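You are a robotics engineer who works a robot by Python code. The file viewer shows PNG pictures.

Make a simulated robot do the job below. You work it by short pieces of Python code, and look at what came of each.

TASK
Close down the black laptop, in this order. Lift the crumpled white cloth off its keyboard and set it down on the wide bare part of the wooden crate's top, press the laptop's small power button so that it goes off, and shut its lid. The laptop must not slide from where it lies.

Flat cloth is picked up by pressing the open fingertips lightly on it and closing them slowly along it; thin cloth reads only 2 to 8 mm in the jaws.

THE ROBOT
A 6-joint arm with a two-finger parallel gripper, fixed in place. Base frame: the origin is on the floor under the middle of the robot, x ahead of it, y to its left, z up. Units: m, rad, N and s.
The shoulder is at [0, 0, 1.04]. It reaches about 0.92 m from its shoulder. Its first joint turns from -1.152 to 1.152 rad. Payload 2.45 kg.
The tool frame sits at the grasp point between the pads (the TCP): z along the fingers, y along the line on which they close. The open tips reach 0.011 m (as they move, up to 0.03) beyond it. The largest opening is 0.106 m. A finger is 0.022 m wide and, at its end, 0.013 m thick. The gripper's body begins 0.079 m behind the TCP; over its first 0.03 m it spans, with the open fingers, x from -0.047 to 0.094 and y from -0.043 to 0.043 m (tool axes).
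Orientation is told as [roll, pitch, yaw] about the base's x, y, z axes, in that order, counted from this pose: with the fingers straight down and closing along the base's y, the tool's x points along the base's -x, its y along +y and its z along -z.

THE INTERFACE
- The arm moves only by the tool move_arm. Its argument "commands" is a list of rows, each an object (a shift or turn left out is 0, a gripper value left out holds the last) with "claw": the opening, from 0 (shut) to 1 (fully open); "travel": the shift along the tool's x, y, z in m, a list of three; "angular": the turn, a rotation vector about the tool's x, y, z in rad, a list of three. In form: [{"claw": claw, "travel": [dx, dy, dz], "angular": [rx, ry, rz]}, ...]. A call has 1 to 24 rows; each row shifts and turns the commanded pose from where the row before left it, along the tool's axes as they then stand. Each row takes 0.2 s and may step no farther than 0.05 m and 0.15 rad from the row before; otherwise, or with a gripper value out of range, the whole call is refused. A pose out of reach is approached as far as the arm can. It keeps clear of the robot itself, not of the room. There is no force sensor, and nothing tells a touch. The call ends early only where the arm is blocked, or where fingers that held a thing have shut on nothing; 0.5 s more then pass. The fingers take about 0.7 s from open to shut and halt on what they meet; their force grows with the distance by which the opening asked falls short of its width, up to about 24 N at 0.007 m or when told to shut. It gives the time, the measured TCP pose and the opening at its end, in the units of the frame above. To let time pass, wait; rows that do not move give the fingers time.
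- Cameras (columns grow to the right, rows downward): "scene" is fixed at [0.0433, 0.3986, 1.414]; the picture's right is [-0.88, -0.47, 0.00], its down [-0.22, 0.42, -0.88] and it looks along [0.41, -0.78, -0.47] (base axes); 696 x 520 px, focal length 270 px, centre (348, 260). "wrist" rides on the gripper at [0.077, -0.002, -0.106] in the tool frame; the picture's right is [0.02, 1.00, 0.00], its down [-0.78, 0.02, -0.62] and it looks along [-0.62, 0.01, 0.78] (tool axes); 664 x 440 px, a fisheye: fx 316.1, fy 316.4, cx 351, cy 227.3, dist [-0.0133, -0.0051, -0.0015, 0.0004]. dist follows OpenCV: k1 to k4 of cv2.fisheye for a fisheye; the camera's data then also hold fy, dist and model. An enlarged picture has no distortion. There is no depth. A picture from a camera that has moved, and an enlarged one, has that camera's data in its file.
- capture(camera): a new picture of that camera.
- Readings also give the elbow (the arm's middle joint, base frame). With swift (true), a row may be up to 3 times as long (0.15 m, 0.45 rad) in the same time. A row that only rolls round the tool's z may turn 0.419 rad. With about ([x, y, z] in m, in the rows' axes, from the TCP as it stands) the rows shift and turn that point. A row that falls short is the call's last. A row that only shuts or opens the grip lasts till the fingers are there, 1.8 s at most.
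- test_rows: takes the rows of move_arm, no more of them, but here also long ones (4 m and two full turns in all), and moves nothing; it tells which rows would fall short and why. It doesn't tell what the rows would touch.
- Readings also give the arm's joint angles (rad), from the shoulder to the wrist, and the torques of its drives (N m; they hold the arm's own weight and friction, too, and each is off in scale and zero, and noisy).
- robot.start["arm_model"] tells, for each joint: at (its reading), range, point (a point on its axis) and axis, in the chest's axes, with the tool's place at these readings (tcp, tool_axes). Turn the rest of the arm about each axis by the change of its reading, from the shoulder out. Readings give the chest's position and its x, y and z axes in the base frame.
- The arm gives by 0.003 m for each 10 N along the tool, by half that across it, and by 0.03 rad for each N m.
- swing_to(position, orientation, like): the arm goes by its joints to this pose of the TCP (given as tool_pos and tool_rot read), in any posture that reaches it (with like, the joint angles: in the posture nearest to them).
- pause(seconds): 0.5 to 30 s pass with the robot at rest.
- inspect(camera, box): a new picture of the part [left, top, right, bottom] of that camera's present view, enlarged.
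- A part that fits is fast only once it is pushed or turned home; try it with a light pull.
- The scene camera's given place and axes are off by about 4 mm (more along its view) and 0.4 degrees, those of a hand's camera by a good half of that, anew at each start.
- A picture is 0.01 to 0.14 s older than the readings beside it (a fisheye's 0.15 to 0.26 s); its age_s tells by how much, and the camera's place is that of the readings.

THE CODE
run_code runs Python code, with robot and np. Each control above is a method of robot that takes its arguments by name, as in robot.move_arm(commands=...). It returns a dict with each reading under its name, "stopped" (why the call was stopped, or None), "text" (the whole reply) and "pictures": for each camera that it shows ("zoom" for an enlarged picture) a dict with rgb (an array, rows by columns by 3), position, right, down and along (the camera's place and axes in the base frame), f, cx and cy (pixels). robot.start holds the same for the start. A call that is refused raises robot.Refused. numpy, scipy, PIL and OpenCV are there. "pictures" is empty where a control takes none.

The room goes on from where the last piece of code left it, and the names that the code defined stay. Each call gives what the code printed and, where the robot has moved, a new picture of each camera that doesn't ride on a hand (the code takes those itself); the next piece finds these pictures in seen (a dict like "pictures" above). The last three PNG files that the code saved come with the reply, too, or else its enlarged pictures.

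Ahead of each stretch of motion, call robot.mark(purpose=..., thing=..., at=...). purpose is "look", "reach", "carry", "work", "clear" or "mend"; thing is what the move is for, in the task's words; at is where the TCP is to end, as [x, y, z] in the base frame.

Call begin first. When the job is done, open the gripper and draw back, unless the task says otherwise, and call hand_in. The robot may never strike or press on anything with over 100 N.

Request:
begin()

```text
The code runs in /workdir/runs/start0.
time_s: 0.0
tool_pos: [0.3011, -0.2342, 1.2046]
tool_rot: [-0.001, 0.001, 0.0]
grip_width: 0.106
joint angles: [0.661, 0.016, 0.0, 1.29, -0.002, 1.569, -0.661]
joint torques: [0.34, -12.58, -0.24, -11.3, -0.05, 0.1, -0.14]
elbow: [0.0057, -0.0041, 1.3518]
chest position: [0.0005, 0.0008, 1.0397]
chest axes: [[1.0, 0.0002, 0.0], [-0.0002, 1.0, 0.0], [0.0, 0.0, 1.0]]
at 0 s; pictures: scene
```

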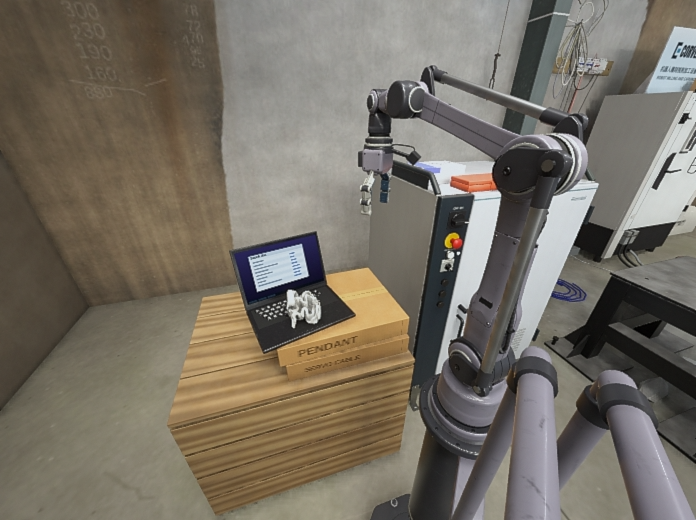

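```python
from PIL import Image
import json
print({k:(v if k!='pictures' else None) for k,v in robot.start.items()})
def save(p,name): Image.fromarray(p['rgb']).save(name)
z=robot.inspect(camera='scene',box=[210,215,380,365]); save(z['pictures']['zoom'],'z1.png'); Z1=z['pictures']['zoom']
print({k:v for k,v in Z1.items() if k!='rgb'}, Z1['rgb'].shape)
z=robot.inspect(camera='scene',box=[150,220,450,450]); save(z['pictures']['zoom'],'z2.png'); Z2=z['pictures']['zoom']
w=robot.capture(camera='wrist'); W0=w['pictures']['wrist']; save(W0,'w0.png')
print({k:v for k,v in W0.items() if k!='rgb'})
```

```text
{'stopped': None, 'text': 'time_s: 0.0\ntool_pos: [0.3011, -0.2342, 1.2046]\ntool_rot: [-0.001, 0.001, 0.0]\ngrip_width: 0.106\njoint angles: [0.661, 0.016, 0.0, 1.29, -0.002, 1.569, -0.661]\njoint torques: [0.34, -12.58, -0.24, -11.3, -0.05, 0.1, -0.14]\nelbow: [0.0057, -0.0041, 1.3518]\nchest position: [0.0005, 0.0008, 1.0397]\nchest axes: [[1.0, 0.0002, 0.0], [-0.0002, 1.0, 0.0], [0.0, 0.0, 1.0]]', 'time_s': 0.0, 'tool_pos': [0.3011, -0.2342, 1.2046], 'tool_rot': [-0.001, 0.001, 0.0], 'grip_width': 0.106, 'joint angles': [0.661, 0.016, 0.0, 1.29, -0.002, 1.569, -0.661], 'joint torques': [0.34, -12.58, -0.24, -11.3, -0.05, 0.1, -0.14], 'elbow': [0.0057, -0.0041, 1.3518], 'chest position': [0.0005, 0.0008, 1.0397], 'chest axes': [[1.0, 0.0002, 0.0], [-0.0002, 1.0, 0.0], [0.0, 0.0, 1.0]], 'pictures': None, 'arm_model': {'at': [0.66183, 0.01606, 0.0, 1.2898, -0.00105, 1.56975, -0.66113], 'range': [[-1.11701, 1.11701], [-0.90757, 1.46608], [0.0, 0.0], [0.48869, 2.9147], [-2.86234, 2.86234], [-2.00713, 2.00713], [-3.00197, 3.00197]], 'point': [[0.0, 0.0, -0.115], [0.0, 0.0, 0.0], [0.0012, -0.0009, 0.0936], [0.004, -0.0031, 0.312], [0.2223, -0.1731, 0.3918], [0.3011, -0.2346,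 0.3918], [0.3012, -0.2347, 0.3278]], 'axis': [[0.0, 0.0, -1.0], [0.0, 0.0, 0.0], [0.0, 0.0, 0.0], [0.0, 0.0, 0.0], [0.7889, -0.6145, 0.0], [0.6145, 0.7889, -0.001], [0.0002, -0.0015, -1.0]], 'slides': [False, False, False, False, False, False, False], 'tcp': [0.3012, -0.2349, 0.1658], 'tool_axes': [[-1.0, 0.0007, -0.0002], [0.0006, 1.0, -0.0015], [0.0002, -0.0015, -1.0]]}}
{'position': array([0.0433, 0.3986, 1.414 ]), 'right': array([-0.8825, -0.4704,  0.    ]), 'down': array([-0.2222,  0.4168, -0.8814]), 'along': array([ 0.4146, -0.7778, -0.4723]), 'f': 934.1, 'cx': 531.7, 'cy': 156.0, 'age_s': 0.037} (520, 696, 3)
{'position': array([ 0.2251, -0.2349,  1.3108]), 'right': array([-0.0216,  0.9998, -0.0024]), 'down': array([0.7832, 0.0184, 0.6215]), 'along': array([ 0.6214,  0.0115, -0.7834]), 'f': 316.1, 'cx': 351.0, 'cy': 227.3, 'fy': 316.4, 'dist': array([-0.0133, -0.0051, -0.0015,  0.0004]), 'model': 'fisheye', 'age_s': 0.225}
at 0 s; pictures: z1.png, z2.png, w0.png
```

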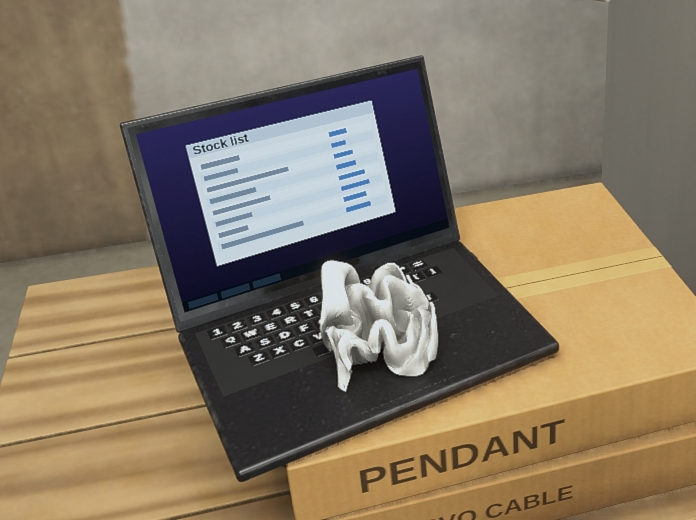

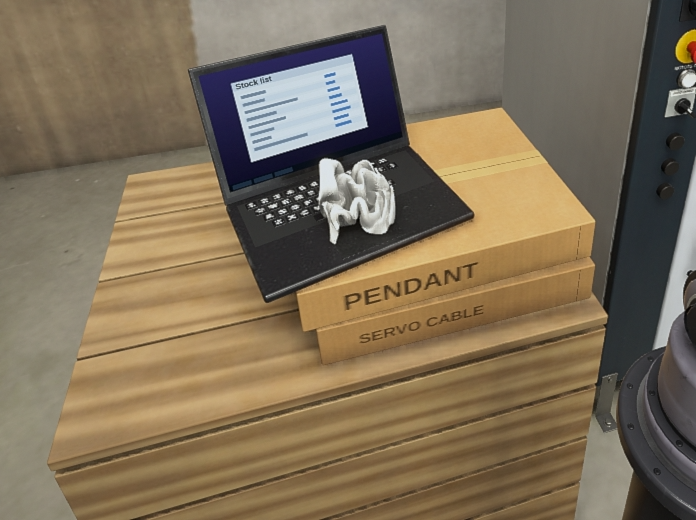

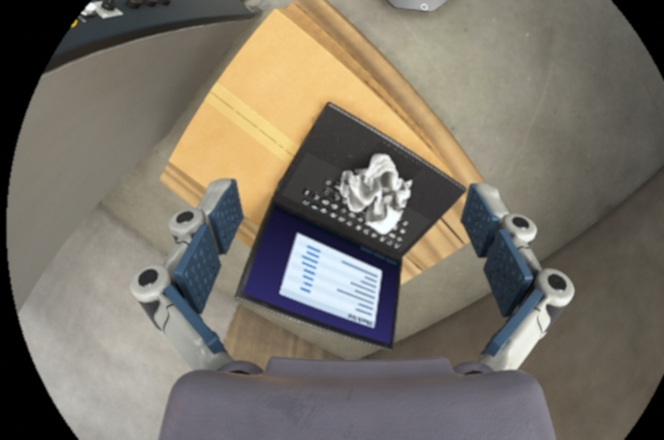

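```python
z=robot.inspect(camera='wrist',box=[220,80,490,360]); WZ1=z['pictures']['zoom']; save(WZ1,'wz1.png')
print({k:v for k,v in WZ1.items() if k!='rgb'}, WZ1['rgb'].shape)
z=robot.inspect(camera='wrist',box=[265,130,425,270]); WZ2=z['pictures']['zoom']; save(WZ2,'wz2.png')
print({k:v for k,v in WZ2.items() if k!='rgb'}, WZ2['rgb'].shape)
z=robot.inspect(camera='scene',box=[240,268,360,358]); Z3=z['pictures']['zoom']; save(Z3,'z3.png')
print({k:v for k,v in Z3.items() if k!='rgb'}, Z3['rgb'].shape)
```

```text
{'position': array([ 0.2251, -0.2349,  1.3108]), 'right': array([-0.0216,  0.9998, -0.0024]), 'down': array([0.7832, 0.0184, 0.6215]), 'along': array([ 0.6214,  0.0115, -0.7834]), 'f': 644.8, 'cx': 320.8, 'cy': 352.2, 'age_s': 0.225} (664, 664, 3)
{'position': array([ 0.2251, -0.2349,  1.3108]), 'right': array([-0.0216,  0.9998, -0.0024]), 'down': array([0.7832, 0.0184, 0.6215]), 'along': array([ 0.6214,  0.0115, -0.7834]), 'f': 1238.5, 'cx': 357.9, 'cy': 448.0, 'age_s': 0.225} (664, 664, 3)
{'position': array([0.0433, 0.3986, 1.414 ]), 'right': array([-0.8825, -0.4704,  0.    ]), 'down': array([-0.2222,  0.4168, -0.8814]), 'along': array([ 0.4146, -0.7778, -0.4723]), 'f': 1556.8, 'cx': 625.3, 'cy': -46.2, 'age_s': 0.037} (520, 696, 3)
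at 0 s; pictures: wz1.png, wz2.png, z3.png
```

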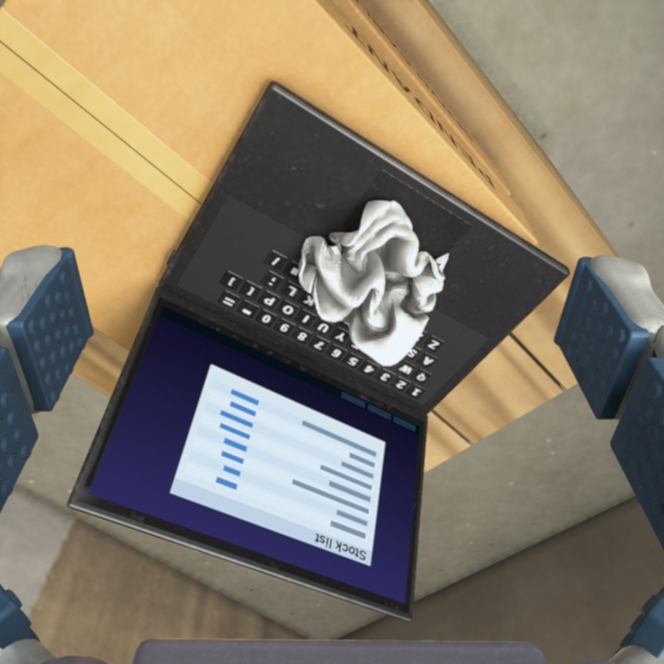

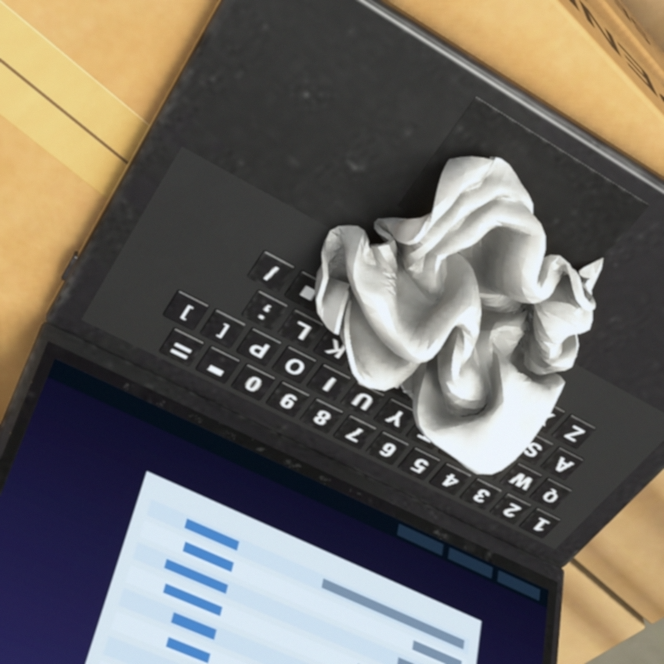

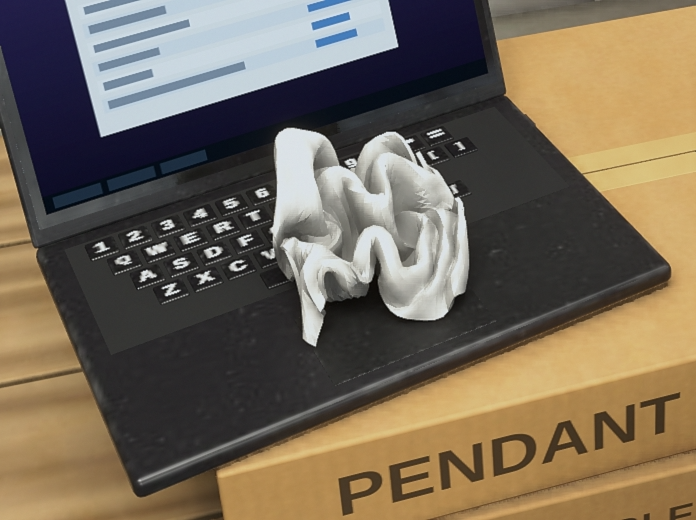

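```python
def ray(p,u,v):
    if 'dist' in p and p.get('model')=='fisheye':
        import cv2
        K=np.array([[p['f'],0,p['cx']],[0,p['fy'],p['cy']],[0,0,1.]])
        x,y=cv2.fisheye.undistortPoints(np.array([[[u,v]]],float),K,np.array(p['dist'],float))[0,0]
    else:
        x=(u-p['cx'])/p['f']; y=(v-p['cy'])/p['f']
    d=np.array(p['along'])+x*np.array(p['right'])+y*np.array(p['down'])
    return np.array(p['position']),d/np.linalg.norm(d)
def tri(*obs):
    A=np.zeros((3,3));b=np.zeros(3);rs=[]
    for p,u,v in obs:
        o,d=ray(p,u,v);M=np.eye(3)-np.outer(d,d);A+=M;b+=M@o;rs.append((o,M))
    X=np.linalg.solve(A,b)
    return X,[round(float(np.linalg.norm(M@(X-o))),4) for o,M in rs]
def onz(p,u,v,z):
    o,d=ray(p,u,v);return o+d*(z-o[2])/d[2]
def proj(p,X):
    d=np.array(X)-p['position'];x=d@p['right'];y=d@p['down'];z=d@p['along']
    if p.get('model')=='fisheye':
        r=np.hypot(x,y);th=np.arctan2(r,z);k=p['dist'];td=th*(1+k[0]*th**2+k[1]*th**4+k[2]*th**6+k[3]*th**8)
        return np.array([p['cx']+p['f']*td*x/r,p['cy']+p['fy']*td*y/r])
    return np.array([p['cx']+p['f']*x/z,p['cy']+p['f']*y/z])
np.set_printoptions(precision=4,suppress=True)
pts={'FR':((558,346),(273,83)),'FL':((238,474),(568,271)),'HL':((178,331),(427,414)),'HR':((460,240),(160,290)),'TL':((121,124),(411,618)),'TR':((423,56),(70,506))}
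for k,(a,b) in pts.items(): print(k,*tri((Z1,*a),(WZ1,*b)))
for k,a,b in [('1',(101,248),(541,524)),('=',(434,133),(181,350)),('Z',(172,290),(574,432)),(']',(459,146),(187,311)),('doc bl',(101,136),(481,621)),('doc br',(398,47),(147,471)),('clothtip',(317,345),(603,258))]:
    print(k,*tri((Z3,*a),(WZ2,*b)))
z=robot.inspect(camera='wrist',box=[255,160,310,215]); WZ3=z['pictures']['zoom']; save(WZ3,'wz3.png')
z=robot.inspect(camera='scene',box=[310,270,360,310]); Z4=z['pictures']['zoom']; save(Z4,'z4.png')
z=robot.inspect(camera='scene',box=[230,295,290,360]); Z5=z['pictures']['zoom']; save(Z5,'z5.png')
```

```text
FR [ 0.3701 -0.2697  0.7975] [0.0007, 0.0007]
FL [0.5395 0.0038 0.7884] [0.0025, 0.0025]
HL [ 0.7251 -0.1068  0.794 ] [0.004, 0.004]
HR [ 0.5544 -0.3785  0.8057] [0.0009, 0.0009]
TL [ 0.7868 -0.1404  1.0022] [0.0054, 0.0054]
TR [ 0.6119 -0.4107  1.0136] [0.0026, 0.0026]
1 [ 0.6883 -0.1235  0.7958] [0.0022, 0.0022]
= [ 0.5703 -0.3157  0.8034] [0.0019, 0.0019]
Z [ 0.6218 -0.1138  0.7967] [0.0018, 0.0018]
] [ 0.5473 -0.3113  0.8032] [0.0016, 0.0016]
doc bl [ 0.7115 -0.1592  0.8496] [0.0029, 0.0029]
doc br [ 0.6052 -0.3285  0.8551] [0.0017, 0.0017]
clothtip [ 0.5148 -0.1146  0.7997] [0.0007, 0.0007]
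at 0 s; pictures: wz3.png, z4.png, z5.png
```

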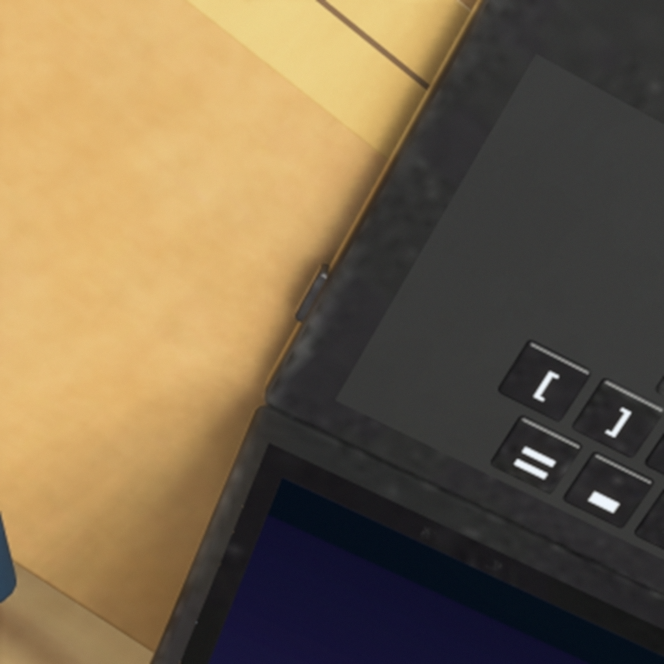

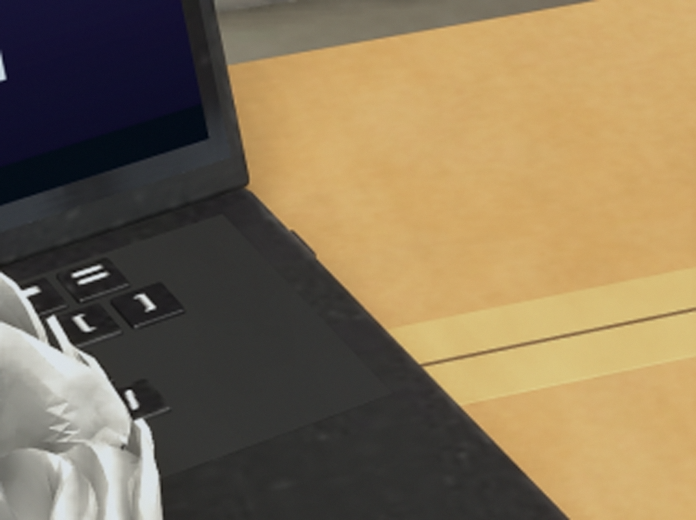

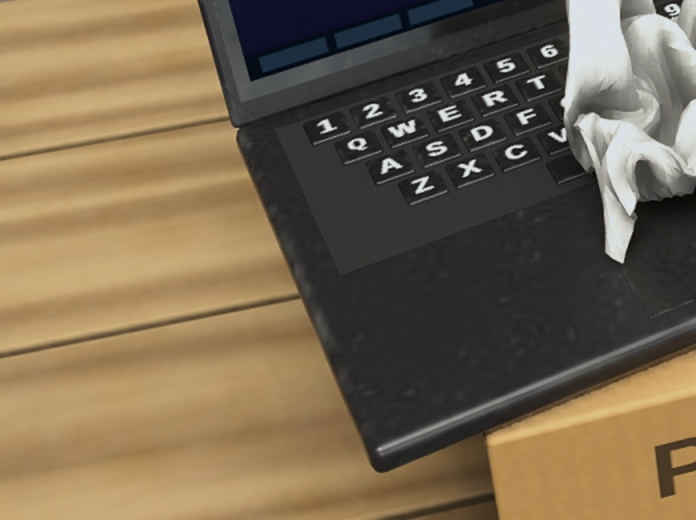

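```python
z=robot.inspect(camera='wrist',box=[140,0,500,300]); WZ4=z['pictures']['zoom']; save(WZ4,'wz4.png')
z=robot.inspect(camera='wrist',box=[330,145,425,240]); WZ5=z['pictures']['zoom']; save(WZ5,'wz5.png')
z=robot.inspect(camera='scene',box=[275,283,335,333]); Z6=z['pictures']['zoom']; save(Z6,'z6.png')
print(tri((Z4,292,230),(WZ3,298,318)),tri((Z4,316,254),(WZ3,324,265)))
```

```text
(array([ 0.5316, -0.3699,  0.8   ]), [0.0007, 0.0007]) (array([ 0.5176, -0.3619,  0.8   ]), [0.0012, 0.0012])
at 0 s; pictures: wz4.png, wz5.png, z6.png
```

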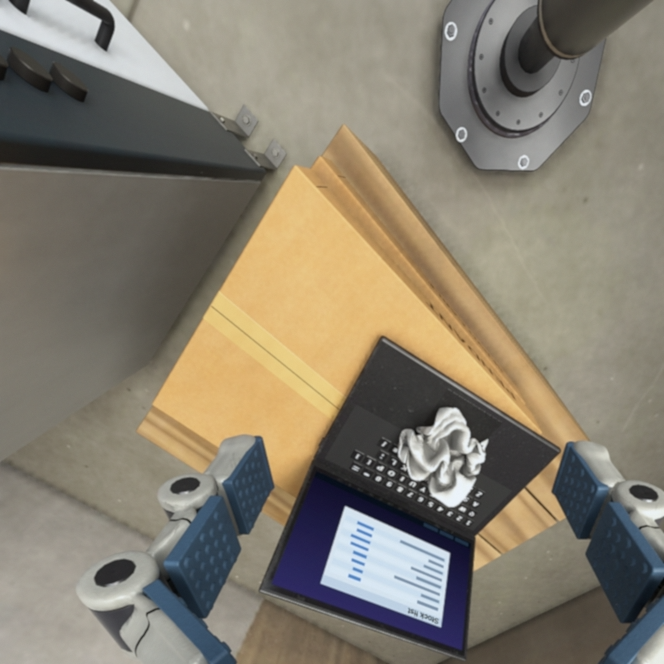

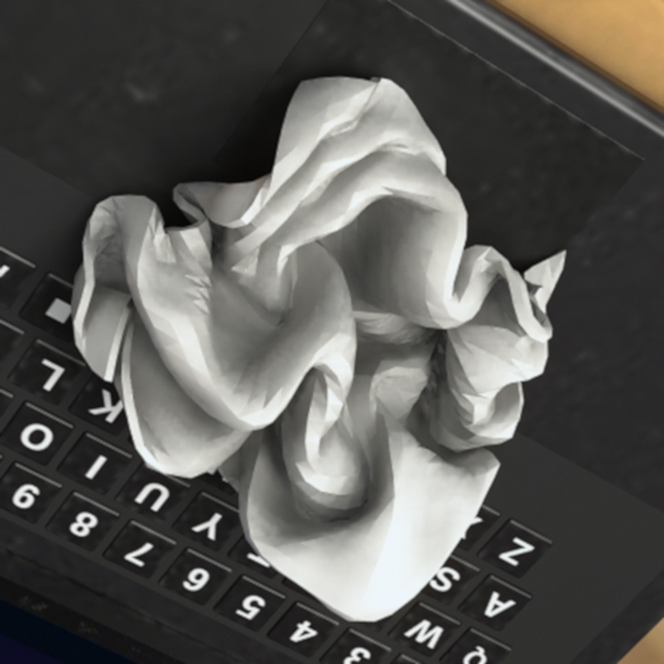

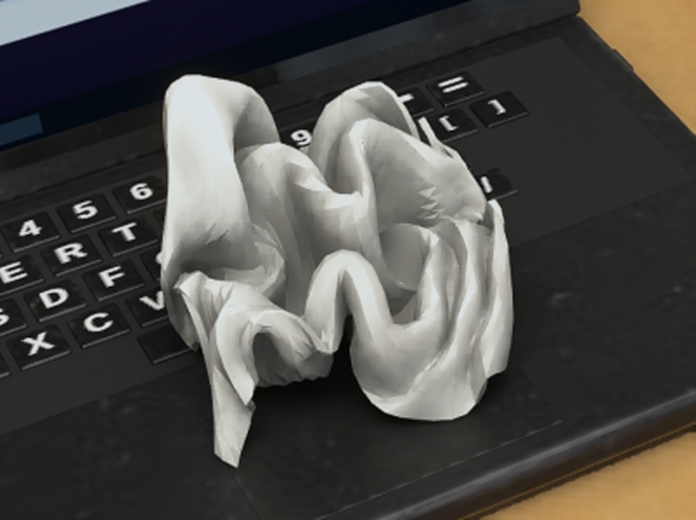

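```python
for k,a,b in [('carton near right',(595,221),(297,166)),('carton far right',(503,108),(153,404)),('carton near left',(297,291),(540,432)),('crate near right',(606,319),(344,125))]:
    print(k,*tri((Z2,*a),(WZ4,*b)))
for k,a,b in [('tip',(236,466),(565,251)),('back top',(190,76),(362,612)),('right top',(368,120),(258,420)),('arch',(345,253),(440,185)),('front',(465,413),(310,82)),('zigzag',(430,205),(200,290)),('fold',(330,350),(455,320)),('mid ridge',(278,144),(322,420)),('left',(185,275),(515,430))]:
    print(k,*tri((Z6,*a),(WZ5,*b)))
for z in (0.66,0.68):
  print(z,[onz(Z2,*a,z) for a in [(49,463),(606,319),(128,175)]])
for z in (0.78,0.79):
  print(z,[onz(Z2,*a,z) for a in [(297,291),(595,221),(503,108)]])
for z in (0.80,0.82):
  print(z,np.array([onz(WZ5,*a,z) for a in [(305,82),(385,80),(565,251),(550,335),(515,435),(497,465),(362,618),(245,520),(165,472),(75,320),(100,200)]]))
```

```text
carton near right [ 0.2043 -0.3548  0.7865] [0.0034, 0.0034]
carton far right [ 0.4689 -0.5984  0.7952] [0.0017, 0.0017]
carton near left [ 0.5147 -0.0308  0.7802] [0.0036, 0.0036]
crate near right [ 0.1584 -0.3246  0.6246] [0.0026, 0.0026]
tip [ 0.5159 -0.1143  0.7988] [0.0012, 0.0012]
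back top [ 0.5685 -0.173   0.8939] [0.002, 0.002]
right top [ 0.5213 -0.2015  0.8755] [0.0008, 0.0008]
arch [ 0.4825 -0.1558  0.8569] [0.0163, 0.0163]
front [ 0.4774 -0.1859  0.7804] [0.0022, 0.0022]
zigzag [ 0.5088 -0.2155  0.8357] [0.0013, 0.0013]
fold [ 0.5107 -0.1493  0.8282] [0.0074, 0.0074]
mid ridge [ 0.5365 -0.1828  0.8667] [0.0089, 0.0089]
left [ 0.5417 -0.1316  0.8514] [0.0029, 0.0029]
0.66 [array([0.6912, 0.2434, 0.66  ]), array([ 0.1509, -0.2932,  0.66  ]), array([ 1.1332, -0.1926,  0.66  ])]
0.68 [array([0.674 , 0.2475, 0.68  ]), array([ 0.1481, -0.2749,  0.68  ]), array([ 1.1043, -0.1769,  0.68  ])]
0.78 [array([ 0.5193, -0.0316,  0.78  ]), array([ 0.2028, -0.364 ,  0.78  ]), array([ 0.4774, -0.6225,  0.78  ])]
0.79 [array([ 0.5118, -0.0248,  0.79  ]), array([ 0.2003, -0.352 ,  0.79  ]), array([ 0.4706, -0.6064,  0.79  ])]
0.8 [[ 0.4657 -0.1895  0.8   ]
 [ 0.4647 -0.1688  0.8   ]
 [ 0.5139 -0.1149  0.8   ]
 [ 0.5408 -0.1153  0.8   ]
 [ 0.5751 -0.1207  0.8   ]
 [ 0.5859 -0.1246  0.8   ]
 [ 0.6452 -0.1594  0.8   ]
 [ 0.6078 -0.1978  0.8   ]
 [ 0.5907 -0.2223  0.8   ]
 [ 0.539  -0.249   0.8   ]
 [ 0.5012 -0.2423  0.8   ]]
0.82 [[ 0.4563 -0.1913  0.82  ]
 [ 0.4553 -0.1714  0.82  ]
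 [ 0.5026 -0.1196  0.82  ]
 [ 0.5284 -0.12    0.82  ]
 [ 0.5614 -0.1252  0.82  ]
 [ 0.5717 -0.1289  0.82  ]
 [ 0.6287 -0.1623  0.82  ]
 [ 0.5929 -0.1993  0.82  ]
 [ 0.5764 -0.2228  0.82  ]
 [ 0.5267 -0.2484  0.82  ]
 [ 0.4903 -0.242   0.82  ]]
at 0 s; pictures: none, as the robot has not moved
```

```python
import cv2
from scipy.spatial.transform import Rotation as Rot, Slerp
from scipy import ndimage as ndi
def projN(p,X):
    d=np.array(X)-p['position'];x=d@p['right'];y=d@p['down'];z=d@p['along']
    if p.get('model')=='fisheye':
        r=np.hypot(x,y);th=np.arctan2(r,z);k=p['dist'];td=th*(1+k[0]*th**2+k[1]*th**4+k[2]*th**6+k[3]*th**8)
        return np.stack([p['cx']+p['f']*td*x/r,p['cy']+p['fy']*td*y/r],-1)
    return np.stack([p['cx']+p['f']*x/z,p['cy']+p['f']*y/z],-1)
polyW=[(305,80),(385,78),(410,95),(443,145),(447,180),(467,210),(467,248),(490,246),(520,272),(565,250),(563,275),(546,310),(552,335),(545,370),(523,382),(520,430),(490,448),(499,465),(455,545),(415,600),(362,620),(325,610),(265,565),(243,520),(240,490),(220,472),(165,474),(135,450),(115,385),(92,368),(73,325),(85,225),(105,198),(150,196),(168,228),(185,222),(174,190),(185,182),(245,185),(270,175),(285,110)]
polyS=[(190,75),(245,85),(268,105),(280,143),(308,153),(315,120),(335,95),(370,82),(395,92),(412,120),(428,117),(440,140),(462,158),(486,200),(498,201),(510,240),(513,310),(507,365),(488,378),(468,415),(430,421),(385,412),(355,375),(335,355),(325,375),(260,386),(250,425),(236,467),(216,452),(210,390),(200,348),(185,345),(163,300),(161,250),(168,190),(165,100),(172,82)]
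def mask(p,poly):
    m=np.zeros(p['rgb'].shape[:2],np.uint8);cv2.fillPoly(m,[np.array(poly,np.int32)],1);return m
gx,gy,gz=np.meshgrid(np.arange(0.44,0.66,0.002),np.arange(-0.28,-0.08,0.002),np.arange(0.80,0.92,0.002),indexing='ij')
G=np.stack([gx,gy,gz],-1).reshape(-1,3)
def inside(p,m,G):
    uv=np.round(projN(p,G)).astype(int);ok=(uv[:,0]>=0)&(uv[:,0]<m.shape[1])&(uv[:,1]>=0)&(uv[:,1]<m.shape[0])
    r=np.zeros(len(G),bool);r[ok]=m[uv[ok,1],uv[ok,0]]>0;return r
H=G[inside(WZ5,mask(WZ5,polyW),G)&inside(Z6,mask(Z6,polyS),G)]
print(H.mean(0),H.min(0),H.max(0))
for az in range(0,180,10):
    d=np.array([np.cos(np.radians(az)),np.sin(np.radians(az)),0]);n=np.array([-d[1],d[0],0])
    c=np.array([0.53,-0.18,0]);S=H[np.abs((H-c)@n)<0.012]
    print(az,np.ptp(H@d).round(3),((S-c)@d).min().round(3),((S-c)@d).max().round(3))
R0=np.diag([-1.,1,-1])
def Rof(rpy): return Rot.from_euler('xyz',rpy).as_matrix()@R0
def rpyof(R): return Rot.from_matrix(R@R0).as_euler('xyz')
z=robot.inspect(camera='scene',box=[335,130,435,225]); Z7=z['pictures']['zoom']; save(Z7,'z7.png')
z=robot.inspect(camera='wrist',box=[130,160,280,310]); WZ6=z['pictures']['zoom']; save(WZ6,'wz6.png')
z=robot.inspect(camera='wrist',box=[430,160,580,310]); WZ7=z['pictures']['zoom']; save(WZ7,'wz7.png')
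S0=robot.start['pictures']['scene']
```

```text
[ 0.5218 -0.18    0.8443] [ 0.444 -0.248  0.8  ] [ 0.612 -0.116  0.918]
0 0.168 -0.084 0.08
10 0.16 -0.074 0.067
20 0.148 -0.068 0.06
30 0.131 -0.063 0.056
40 0.119 -0.063 0.052
50 0.121 -0.068 0.052
60 0.125 -0.071 0.054
70 0.13 -0.072 0.055
80 0.132 -0.069 0.059
90 0.132 -0.068 0.064
100 0.135 -0.069 0.065
110 0.134 -0.069 0.065
120 0.143 -0.068 0.068
130 0.154 -0.073 0.072
140 0.16 -0.074 0.079
150 0.168 -0.073 0.089
160 0.172 -0.079 0.089
170 0.171 -0.084 0.087
at 0 s; pictures: z7.png, wz6.png, wz7.png
```

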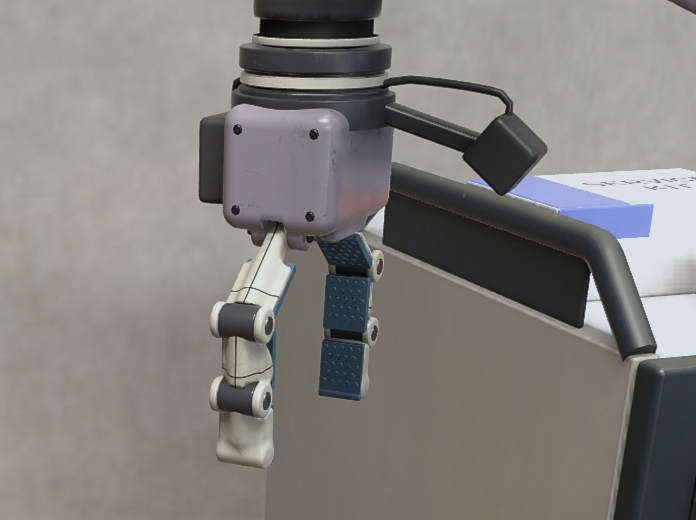

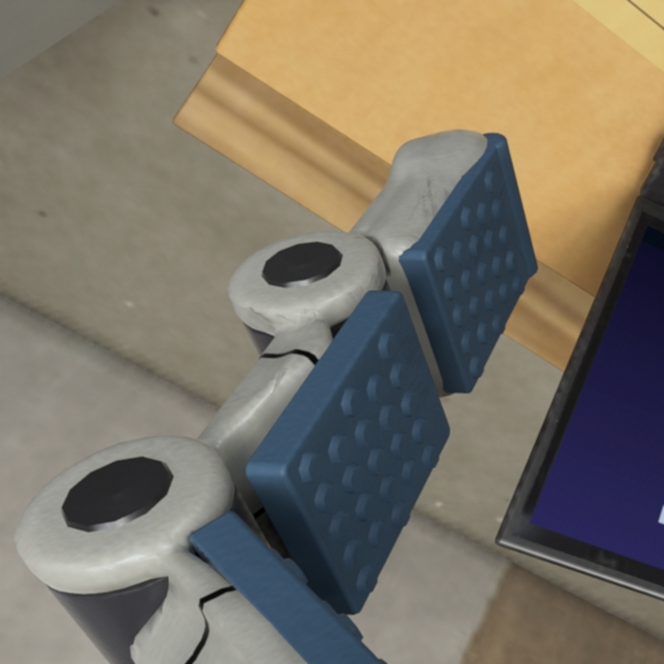

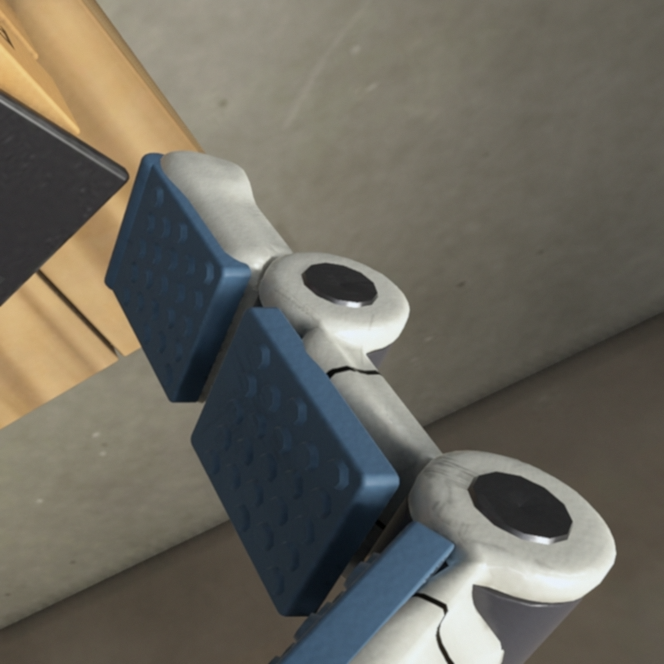

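```python
CMD={'p':np.array(robot.start['tool_pos']),'R':Rof(robot.start['tool_rot'])}
LOG=[]
def rows_from(poses,claws=None,start=None):
    p,R=(CMD['p'],CMD['R']) if start is None else start
    rows=[]
    for i,(q,Q) in enumerate(poses):
        r={'travel':[float(x) for x in R.T@(np.array(q)-p)],'angular':[float(x) for x in Rot.from_matrix(R.T@Q).as_rotvec()]}
        if claws is not None and claws[i] is not None: r['claw']=float(claws[i])
        rows.append(r);p,R=np.array(q),Q
    return rows
def ease(n,a=0.25,b=0.35):
    t=(np.arange(n)+0.5)/n
    v=np.minimum(1,np.minimum(t/a if a>0 else 1+0*t,(1-t)/b if b>0 else 1+0*t))+0.08
    return np.cumsum(v)/v.sum()
def bez(ctrl,R1,n,Ra=None,a=0.25,b=0.35,rwin=(0,1)):
    ctrl=np.array(ctrl,float);Ra=CMD['R'] if Ra is None else Ra
    from scipy.special import comb
    t=np.linspace(0,1,400);k=len(ctrl)-1
    P=sum(comb(k,i)*((1-t)**(k-i)*t**i)[:,None]*ctrl[i] for i in range(k+1))
    L=np.r_[0,np.cumsum(np.linalg.norm(np.diff(P,axis=0),axis=1))];L=L/L[-1] if L[-1]>0 else t
    s=ease(n,a,b);sl=Slerp([0,1],Rot.from_matrix([Ra,R1]))
    return [(np.array([np.interp(x,L,P[:,j]) for j in range(3)]),sl(np.clip((x-rwin[0])/(rwin[1]-rwin[0]),0,1)).as_matrix()) for x in s]
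def stats(rows): return len(rows),max(np.linalg.norm(r['travel']) for r in rows).round(4),max(np.linalg.norm(r['angular']) for r in rows).round(3)
def go(poses,claws=None):
    rows=rows_from(poses,claws)
    r=robot.move_arm(commands=rows)
    CMD['p'],CMD['R']=np.array(poses[-1][0]),poses[-1][1]
    LOG.append(r)
    print(r['text']);print('stopped',r['stopped'],'cmd',CMD['p'],rpyof(CMD['R']),'pics',list(r['pictures']))
    return r
Rg=Rof([0,0,np.radians(-48)])
pre=np.array([0.525,-0.183,0.955])
poses=bez([CMD['p'],[0.50,-0.188,1.13],pre],Rg,12)
print(stats(rows_from(poses)));print(robot.test_rows(commands=rows_from(poses))['text'])
robot.mark(purpose='reach',thing='crumpled white cloth',at=[0.525,-0.183,0.845])
r=go(poses)
W1=robot.capture(camera='wrist')['pictures']['wrist'];save(W1,'w1.png')
```

```text
(12, np.float64(0.0413), np.float64(0.097))
every row is in reach
time_s: 2.9
tool_pos: [0.525, -0.1837, 0.9574]
tool_rot: [0.004, 0.001, -0.837]
grip_width: 0.106
joint angles: [0.339, 0.649, 0.0, 1.948, 0.005, 1.571, 0.497]
joint torques: [0.43, -22.56, 0.06, -10.85, 0.01, 0.11, -0.18]
elbow: [0.1753, -0.0633, 1.2893]
joints allow a turn about the tool's z of: [2.443, -3.491]
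chest position: [0.0005, 0.0008, 1.0397]
chest axes: [[1.0, 0.0, 0.0], [0.0, 1.0, 0.0], [0.0, 0.0, 1.0]]
stopped None cmd [ 0.525 -0.183  0.955] [ 0.      0.     -0.8378] pics []
at 3 s; pictures: scene, w1.png
```

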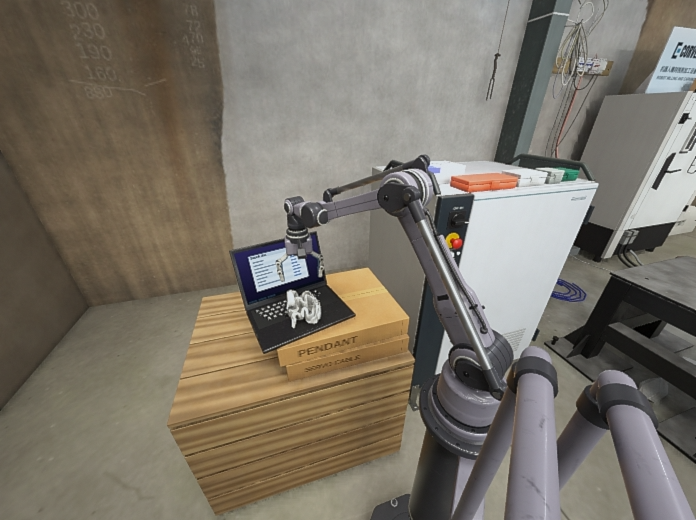

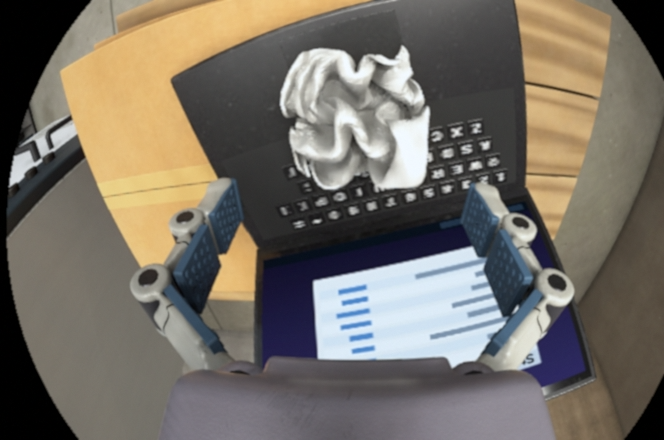

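```python
def zoom(cam,box,name):
    p=robot.inspect(camera=cam,box=box)['pictures']['zoom'];save(p,name);return p
A4=zoom('wrist',[150,40,330,280],'a4.png')
A5=zoom('wrist',[440,0,664,260],'a5.png')
A6=zoom('wrist',[480,280,620,420],'a6.png')
A7=zoom('scene',[265,215,345,290],'a7.png')
A8=zoom('wrist',[20,20,240,300],'a8.png')
A1=zoom('wrist',[265,30,445,205],'a1.png')
A2=zoom('wrist',[230,90,540,300],'a2.png')
A3=zoom('wrist',[215,200,285,270],'a3.png')
print({k:v for k,v in A1.items() if k!='rgb'})
```

```text
{'position': array([ 0.4721, -0.1283,  1.0627]), 'right': array([0.7293, 0.6841, 0.0056]), 'down': array([ 0.5336, -0.574 ,  0.6211]), 'along': array([ 0.4281, -0.4499, -0.7837]), 'f': 966.9, 'cx': 316.1, 'cy': 730.8, 'age_s': 0.233}
at 3 s; pictures: a1.png, a2.png, a3.png
```

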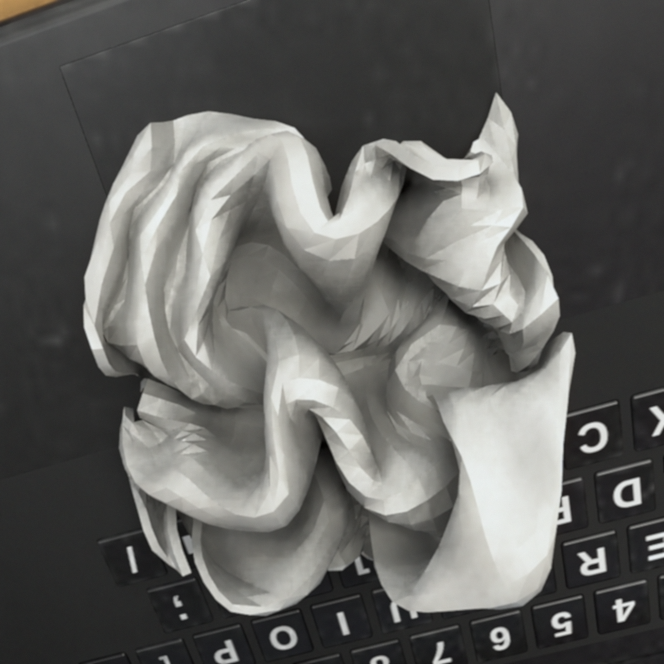

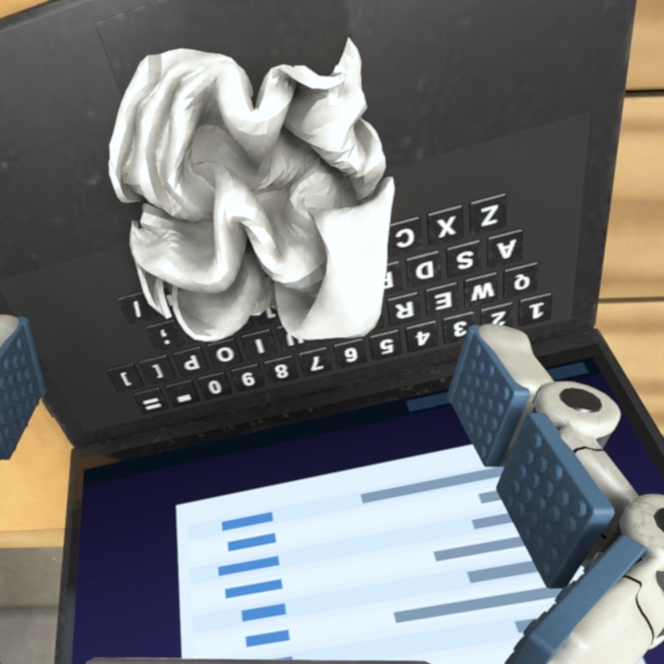

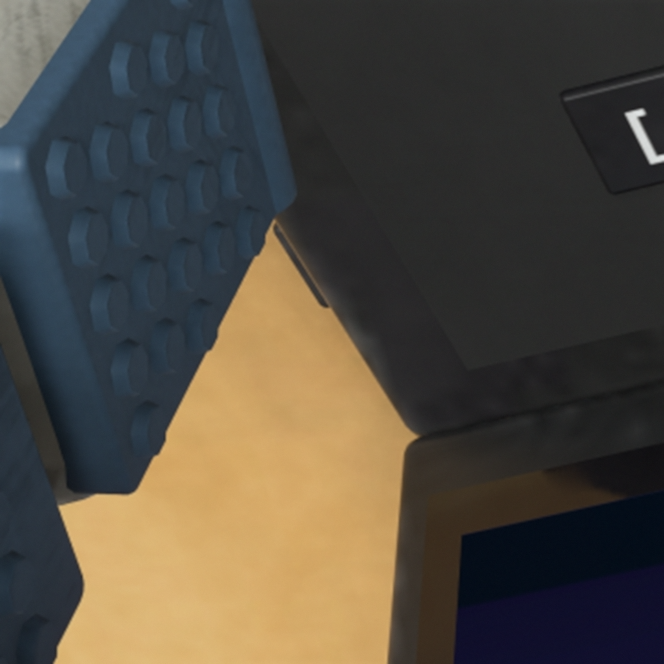

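View /workdir/runs/start0/a4.png

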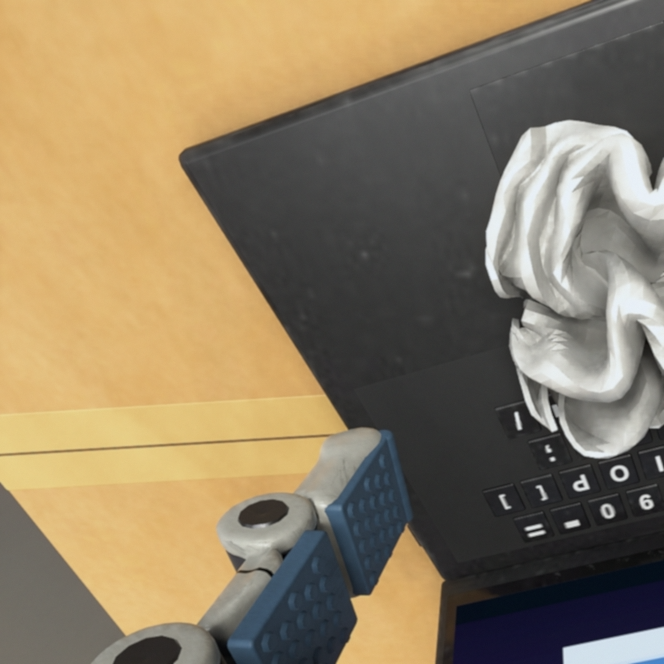

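View /workdir/runs/start0/a5.png

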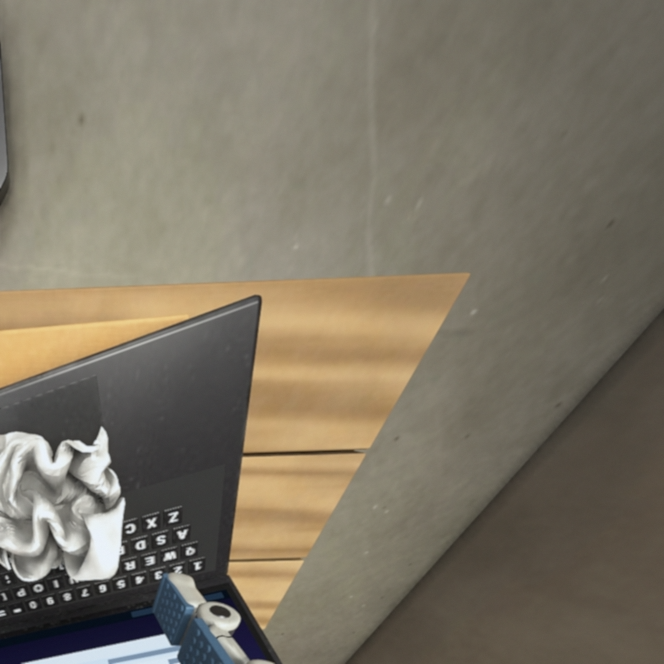

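View /workdir/runs/start0/a6.png

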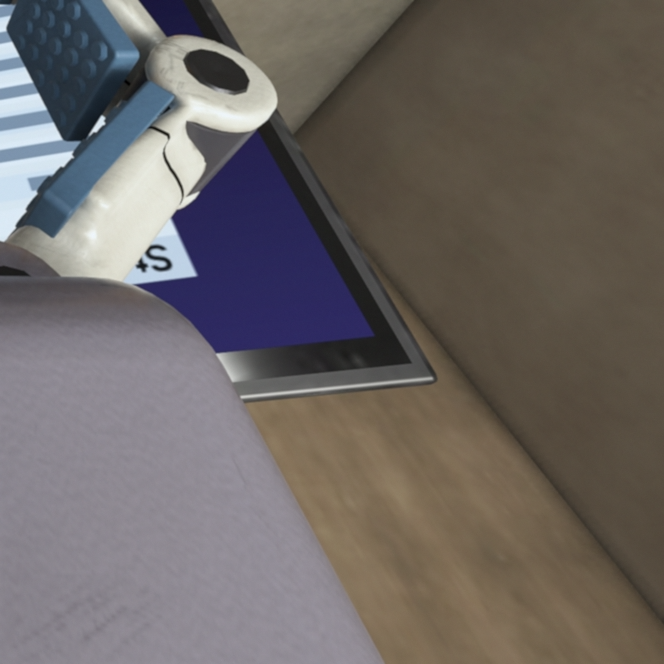

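View /workdir/runs/start0/a7.png

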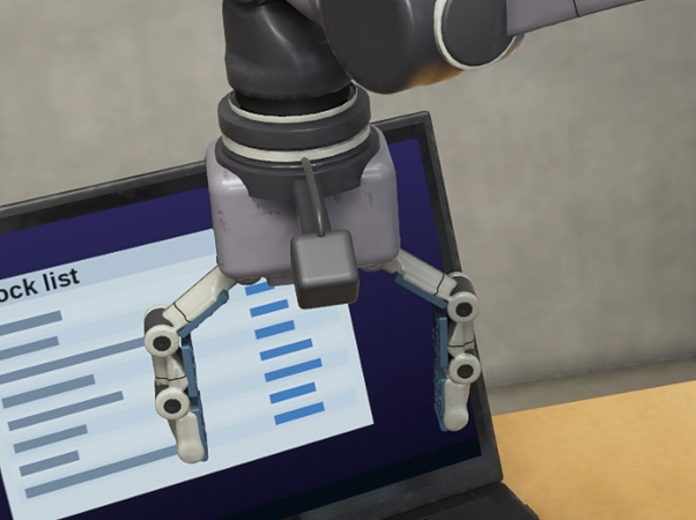

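View /workdir/runs/start0/a8.png

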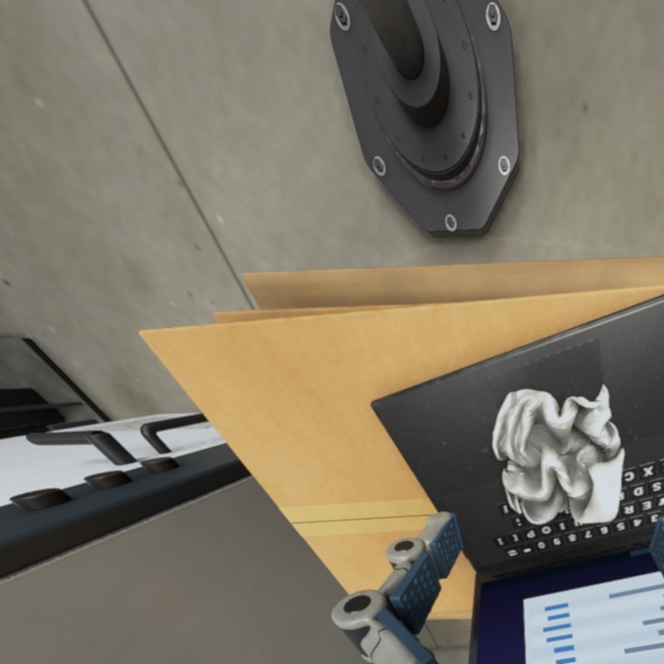

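```python
from scipy.optimize import least_squares
c1=robot.capture(camera='wrist');print(c1['text'])
POSE={0:(np.array(robot.start['tool_pos']),Rof(robot.start['tool_rot'])),1:(np.array(LOG[0]['tool_pos']),Rof(LOG[0]['tool_rot']))}
for i,p in ((0,W0),(1,W1)):
    t,R=POSE[i];print(R.T@(p['position']-t),R.T@p['right'],R.T@p['along'])
for p in (W0,WZ1,WZ2,WZ3,WZ4,WZ5,WZ6,WZ7): p['id']=0
for p in (W1,A1,A2,A3,A4,A5,A6,A8): p['id']=1
for p in (Z1,Z2,Z3,Z4,Z5,Z6,Z7,A7): p['id']='s'
Z7['pose']=0;A7['pose']=1
OBS={'k1':[(Z3,101,248),(WZ2,541,524),(A2,535,311)],'k=':[(Z4,88,276),(WZ3,535,463),(A4,536,531)],'kZ':[(Z5,423,186),(WZ2,574,432),(A2,489,215)],
'k]':[(Z4,147,302),(WZ3,545,386),(A4,502,502)],'k4':[(Z5,463,80),(WZ5,405,640),(A1,624,611)],
'docbr':[(Z3,398,47),(WZ2,147,471),(A2,176,505)],
'd_wbr':[(Z4,222,214),(WZ3,337,400),(A3,468,369)],'d_wfr':[(Z4,388,393),(WZ3,537,55),(A4,356,389)],'d_wfl':[(Z5,341,274),(A2,591,112)],
'd_tp':[(WZ2,476,97),(A1,61,66),(Z6,561,421)],
'c_nr':[(Z2,595,221),(WZ4,297,166),(A8,139,331)],'c_nl':[(Z2,297,291),(A5,189,316)],'c_fr':[(Z2,503,108),(WZ4,153,404)],
'r_nr':[(Z2,606,319),(WZ4,344,125),(A8,243,274)],'r_nl':[(Z2,49,463),(A5,470,273)],'r_s1':[(Z2,77,360),(A5,367,452)],'r_s2':[(Z2,98,282),(A5,302,559)],
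'tip':[(Z6,236,466),(WZ5,565,251),(A1,498,93)],'TL':[(Z1,121,124),(WZ1,411,618),(A6,436,381)],'TR':[(Z1,423,56),(WZ1,70,506)],
'scrBR':[(Z4,208,138),(WZ3,283,479),(A3,462,535)],
'btn_b':[(Z4,292,230),(WZ3,298,318),(A3,323,306)],'btn_f':[(Z4,316,254),(WZ3,323,265),(A3,275,229)],
}
TOBS={'dj+':[(WZ7,338,284),(A7,172,406),(Z7,267,401)],'dj-':[(WZ6,302,263),(A7,464,371),(Z7,375,331)],'pj+':[(WZ7,520,505),(A7,161,343),(Z7,270,326)],'pj-':[(WZ6,118,494),(A7,463,309),(Z7,379,265)]}
def corr(p,C):
    q=dict(p);M=np.stack([p['right'],p['down'],p['along']],1)
    if p['id']=='s':
        M=Rot.from_rotvec(C['s'][3:]).as_matrix()@M;q['position']=p['position']+C['s'][:3]
    else:
        t,R=POSE[p['id']];t2,R2=cpose(p['id'],C)
        M=R2@Rot.from_rotvec(C['w'][3:]).as_matrix()@R.T@M;q['position']=t2+R2@(R.T@(p['position']-t)+C['w'][:3])
    q['right'],q['down'],q['along']=M.T;return q
def cpose(i,C):
    t,R=POSE[i];e=C.get(i,np.zeros(6));return t+e[:3],Rot.from_rotvec(e[3:]).as_matrix()@R
def BA(verbose=True):
    ids=list(POSE);names=list(OBS);tn=list(TOBS)
    X0=[tri(*OBS[n])[0] for n in names]
    T0=[]
    for n in tn:
        p,u,v=TOBS[n][0];o,d=ray(p,u,v);t,R=POSE[p['id']];o=R.T@(o-t);d=R.T@d;T0.append(o+d*(0.012-o[0])/d[0])
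    nc=2+len(ids)
    def un(x):
        C={'s':x[:6],'w':x[6:12]}
        for j,i in enumerate(ids): C[i]=x[12+6*j:18+6*j]
        P=x[6*nc:].reshape(-1,3);return C,dict(zip(names,P[:len(names)])),dict(zip(tn,P[len(names):]))
    def res(x,rep=False):
        C,P,T=un(x);r=[C['s'][:3]/0.005,C['s'][3:]/0.006,C['w'][:3]/0.0025,C['w'][3:]/0.004]
        for i in ids: r+= [C[i][:3]/0.0007,C[i][3:]/0.002]
        cache={}
        def cc(p):
            if id(p) not in cache: cache[id(p)]=corr(p,C)
            return cache[id(p)]
        for n in names:
            es=[]
            for p,u,v in OBS[n]:
                e=projN(cc(p),P[n])-[u,v];r.append(e/(1.0+p['f']/2000));es.append(e.round(1))
            if rep: print(n,P[n],*es)
        for n in tn:
            es=[]
            for p,u,v in TOBS[n]:
                t,R=cpose(p['pose'] if p['id']=='s' else p['id'],C);e=projN(cc(p),t+R@T[n])-[u,v];r.append(e/(1.0+p['f']/2000));es.append(e.round(1))
            if rep: print(n,T[n],*es)
            if n.endswith('+') and n[:-1]+'-' in T: r.append((T[n]-T[n[:-1]+'-']*[1,-1,1])/0.0003)
        for pre_ in ('k','d_','c_','r_'):
            zs=np.array([P[n][2] for n in names if n.startswith(pre_)]);r.append((zs-zs.mean())/(0.0003 if pre_ in('k','d_') else 0.001))
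        return np.concatenate(r)
    s=least_squares(res,np.r_[np.zeros(6*nc),np.ravel(X0),np.ravel(T0)],loss='soft_l1',x_scale=0.001)
    C,P,T=un(s.x)
    if verbose: res(s.x,True);print(C,s.cost)
    return C,P,T
C,P,T=BA()
```

```text
taken
[ 0.0761 -0.0008 -0.1061] [0.0216 0.9998 0.0014] [-0.6222  0.0123  0.7828]
[ 0.0767 -0.0018 -0.1052] [ 0.0196  0.9998 -0.0016] [-0.6216  0.0135  0.7831]
k1 [ 0.6895 -0.1248  0.7892] [ 2.  -1.9] [-0.1  0.1] [ 0.9 -0.3]
k= [ 0.5752 -0.3202  0.7893] [ 0.3 -0.5] [0.  0.2] [ 0.1 -0.2]
kZ [ 0.6239 -0.1138  0.7892] [ 1.1 -1.3] [0.9 0.6] [ 0.1 -0.1]
k] [ 0.5516 -0.3164  0.7893] [-0.3  0.8] [-1.3 -1.9] [2.  0.1]
k4 [ 0.659  -0.1776  0.7893] [-1.  -0.8] [-100.   -6.] [ 1.3 -0.4]
docbr [ 0.6105 -0.3335  0.842 ] [ 0.1 -0.1] [ 0.1 -0.7] [0.3 0.4]
d_wbr [ 0.5576 -0.3686  0.7882] [0.  0.5] [-0.5 -1. ] [0.6 0.1]
d_wfr [ 0.465  -0.312   0.7881] [1.4 2.2] [0.9 0.9] [-0.5  0.8]
d_wfl [ 0.6172 -0.0578  0.7881] [ 0.9 -1.6] [ 0.5 -0.2]
d_tp [ 0.4389 -0.1806  0.7882] [0.8 0.2] [-0.2  0.4] [0.6 1.8]
c_nr [ 0.2038 -0.359   0.7707] [-0.6  0.7] [-0.4  0.8] [-0.5 -0.1]
c_nl [ 0.5156 -0.0276  0.7715] [0.9 3.2] [0.2 0.3]
c_fr [ 0.4769 -0.6173  0.7711] [-0.8 -0.2] [-0.1 -0.4]
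r_nr [ 0.1569 -0.3247  0.619 ] [ 0.7 -2.4] [0.3 0.6] [-0.2 -0.3]
r_nl [0.7207 0.2367 0.62  ] [-0.6  0.7] [-0.5  0. ]
r_s1 [0.8351 0.1241 0.6196] [-0.6 -0. ] [-0.5 -0.2]
r_s2 [0.9488 0.008  0.6192] [ 1.2 -0.2] [1.1 0.2]
tip [ 0.5175 -0.1137  0.7902] [0.5 0.9] [1.2 0.8] [-0.4  0.3]
TL [ 0.7888 -0.142   0.9969] [0.6 0.4] [0.6 2.3] [-0.1 -0.1]
TR [ 0.6204 -0.4201  1.0011] [-0.6 -0.9] [-0.  -0.5]
scrBR [ 0.5685 -0.3796  0.8071] [0.6 0.1] [ 0.6 -1.7] [0.4 1. ]
btn_b [ 0.5367 -0.3761  0.7844] [0.1 0.3] [ 0.2 -0.3] [0.  0.3]
btn_f [ 0.5242 -0.369   0.7835] [-1.1  0.8] [-1.3  6.5] [-0.7 -1.4]
dj+ [ 0.0129  0.0652 -0.019 ] [ 0.  -0.3] [-1.3 -0.5] [ 0.3 -0.1]
dj- [ 0.013  -0.0653 -0.019 ] [-0.   0.1] [-1.1 -1.6] [-0.3  1.6]
pj+ [ 0.0131  0.0661 -0.051 ] [-0.3  0.3] [-1. -0.] [-0.3 -0.2]
pj- [ 0.0129 -0.066  -0.051 ] [-0.2 -0.4] [-1.8 -1.6] [0.7 0.8]
{'s': array([ 0.0044, -0.0017, -0.0085,  0.004 ,  0.0002, -0.004 ]), 'w': array([ 0.0034, -0.0019, -0.0012, -0.002 , -0.0002,  0.0013]), 0: array([ 0.    , -0.0001,  0.0003,  0.0002,  0.0006, -0.0021]), 1: array([-0.0001,  0.0002, -0.0002, -0.0006, -0.0005,  0.0032])} 73.6516008256523
at 3 s; pictures: none, as the robot has not moved
```

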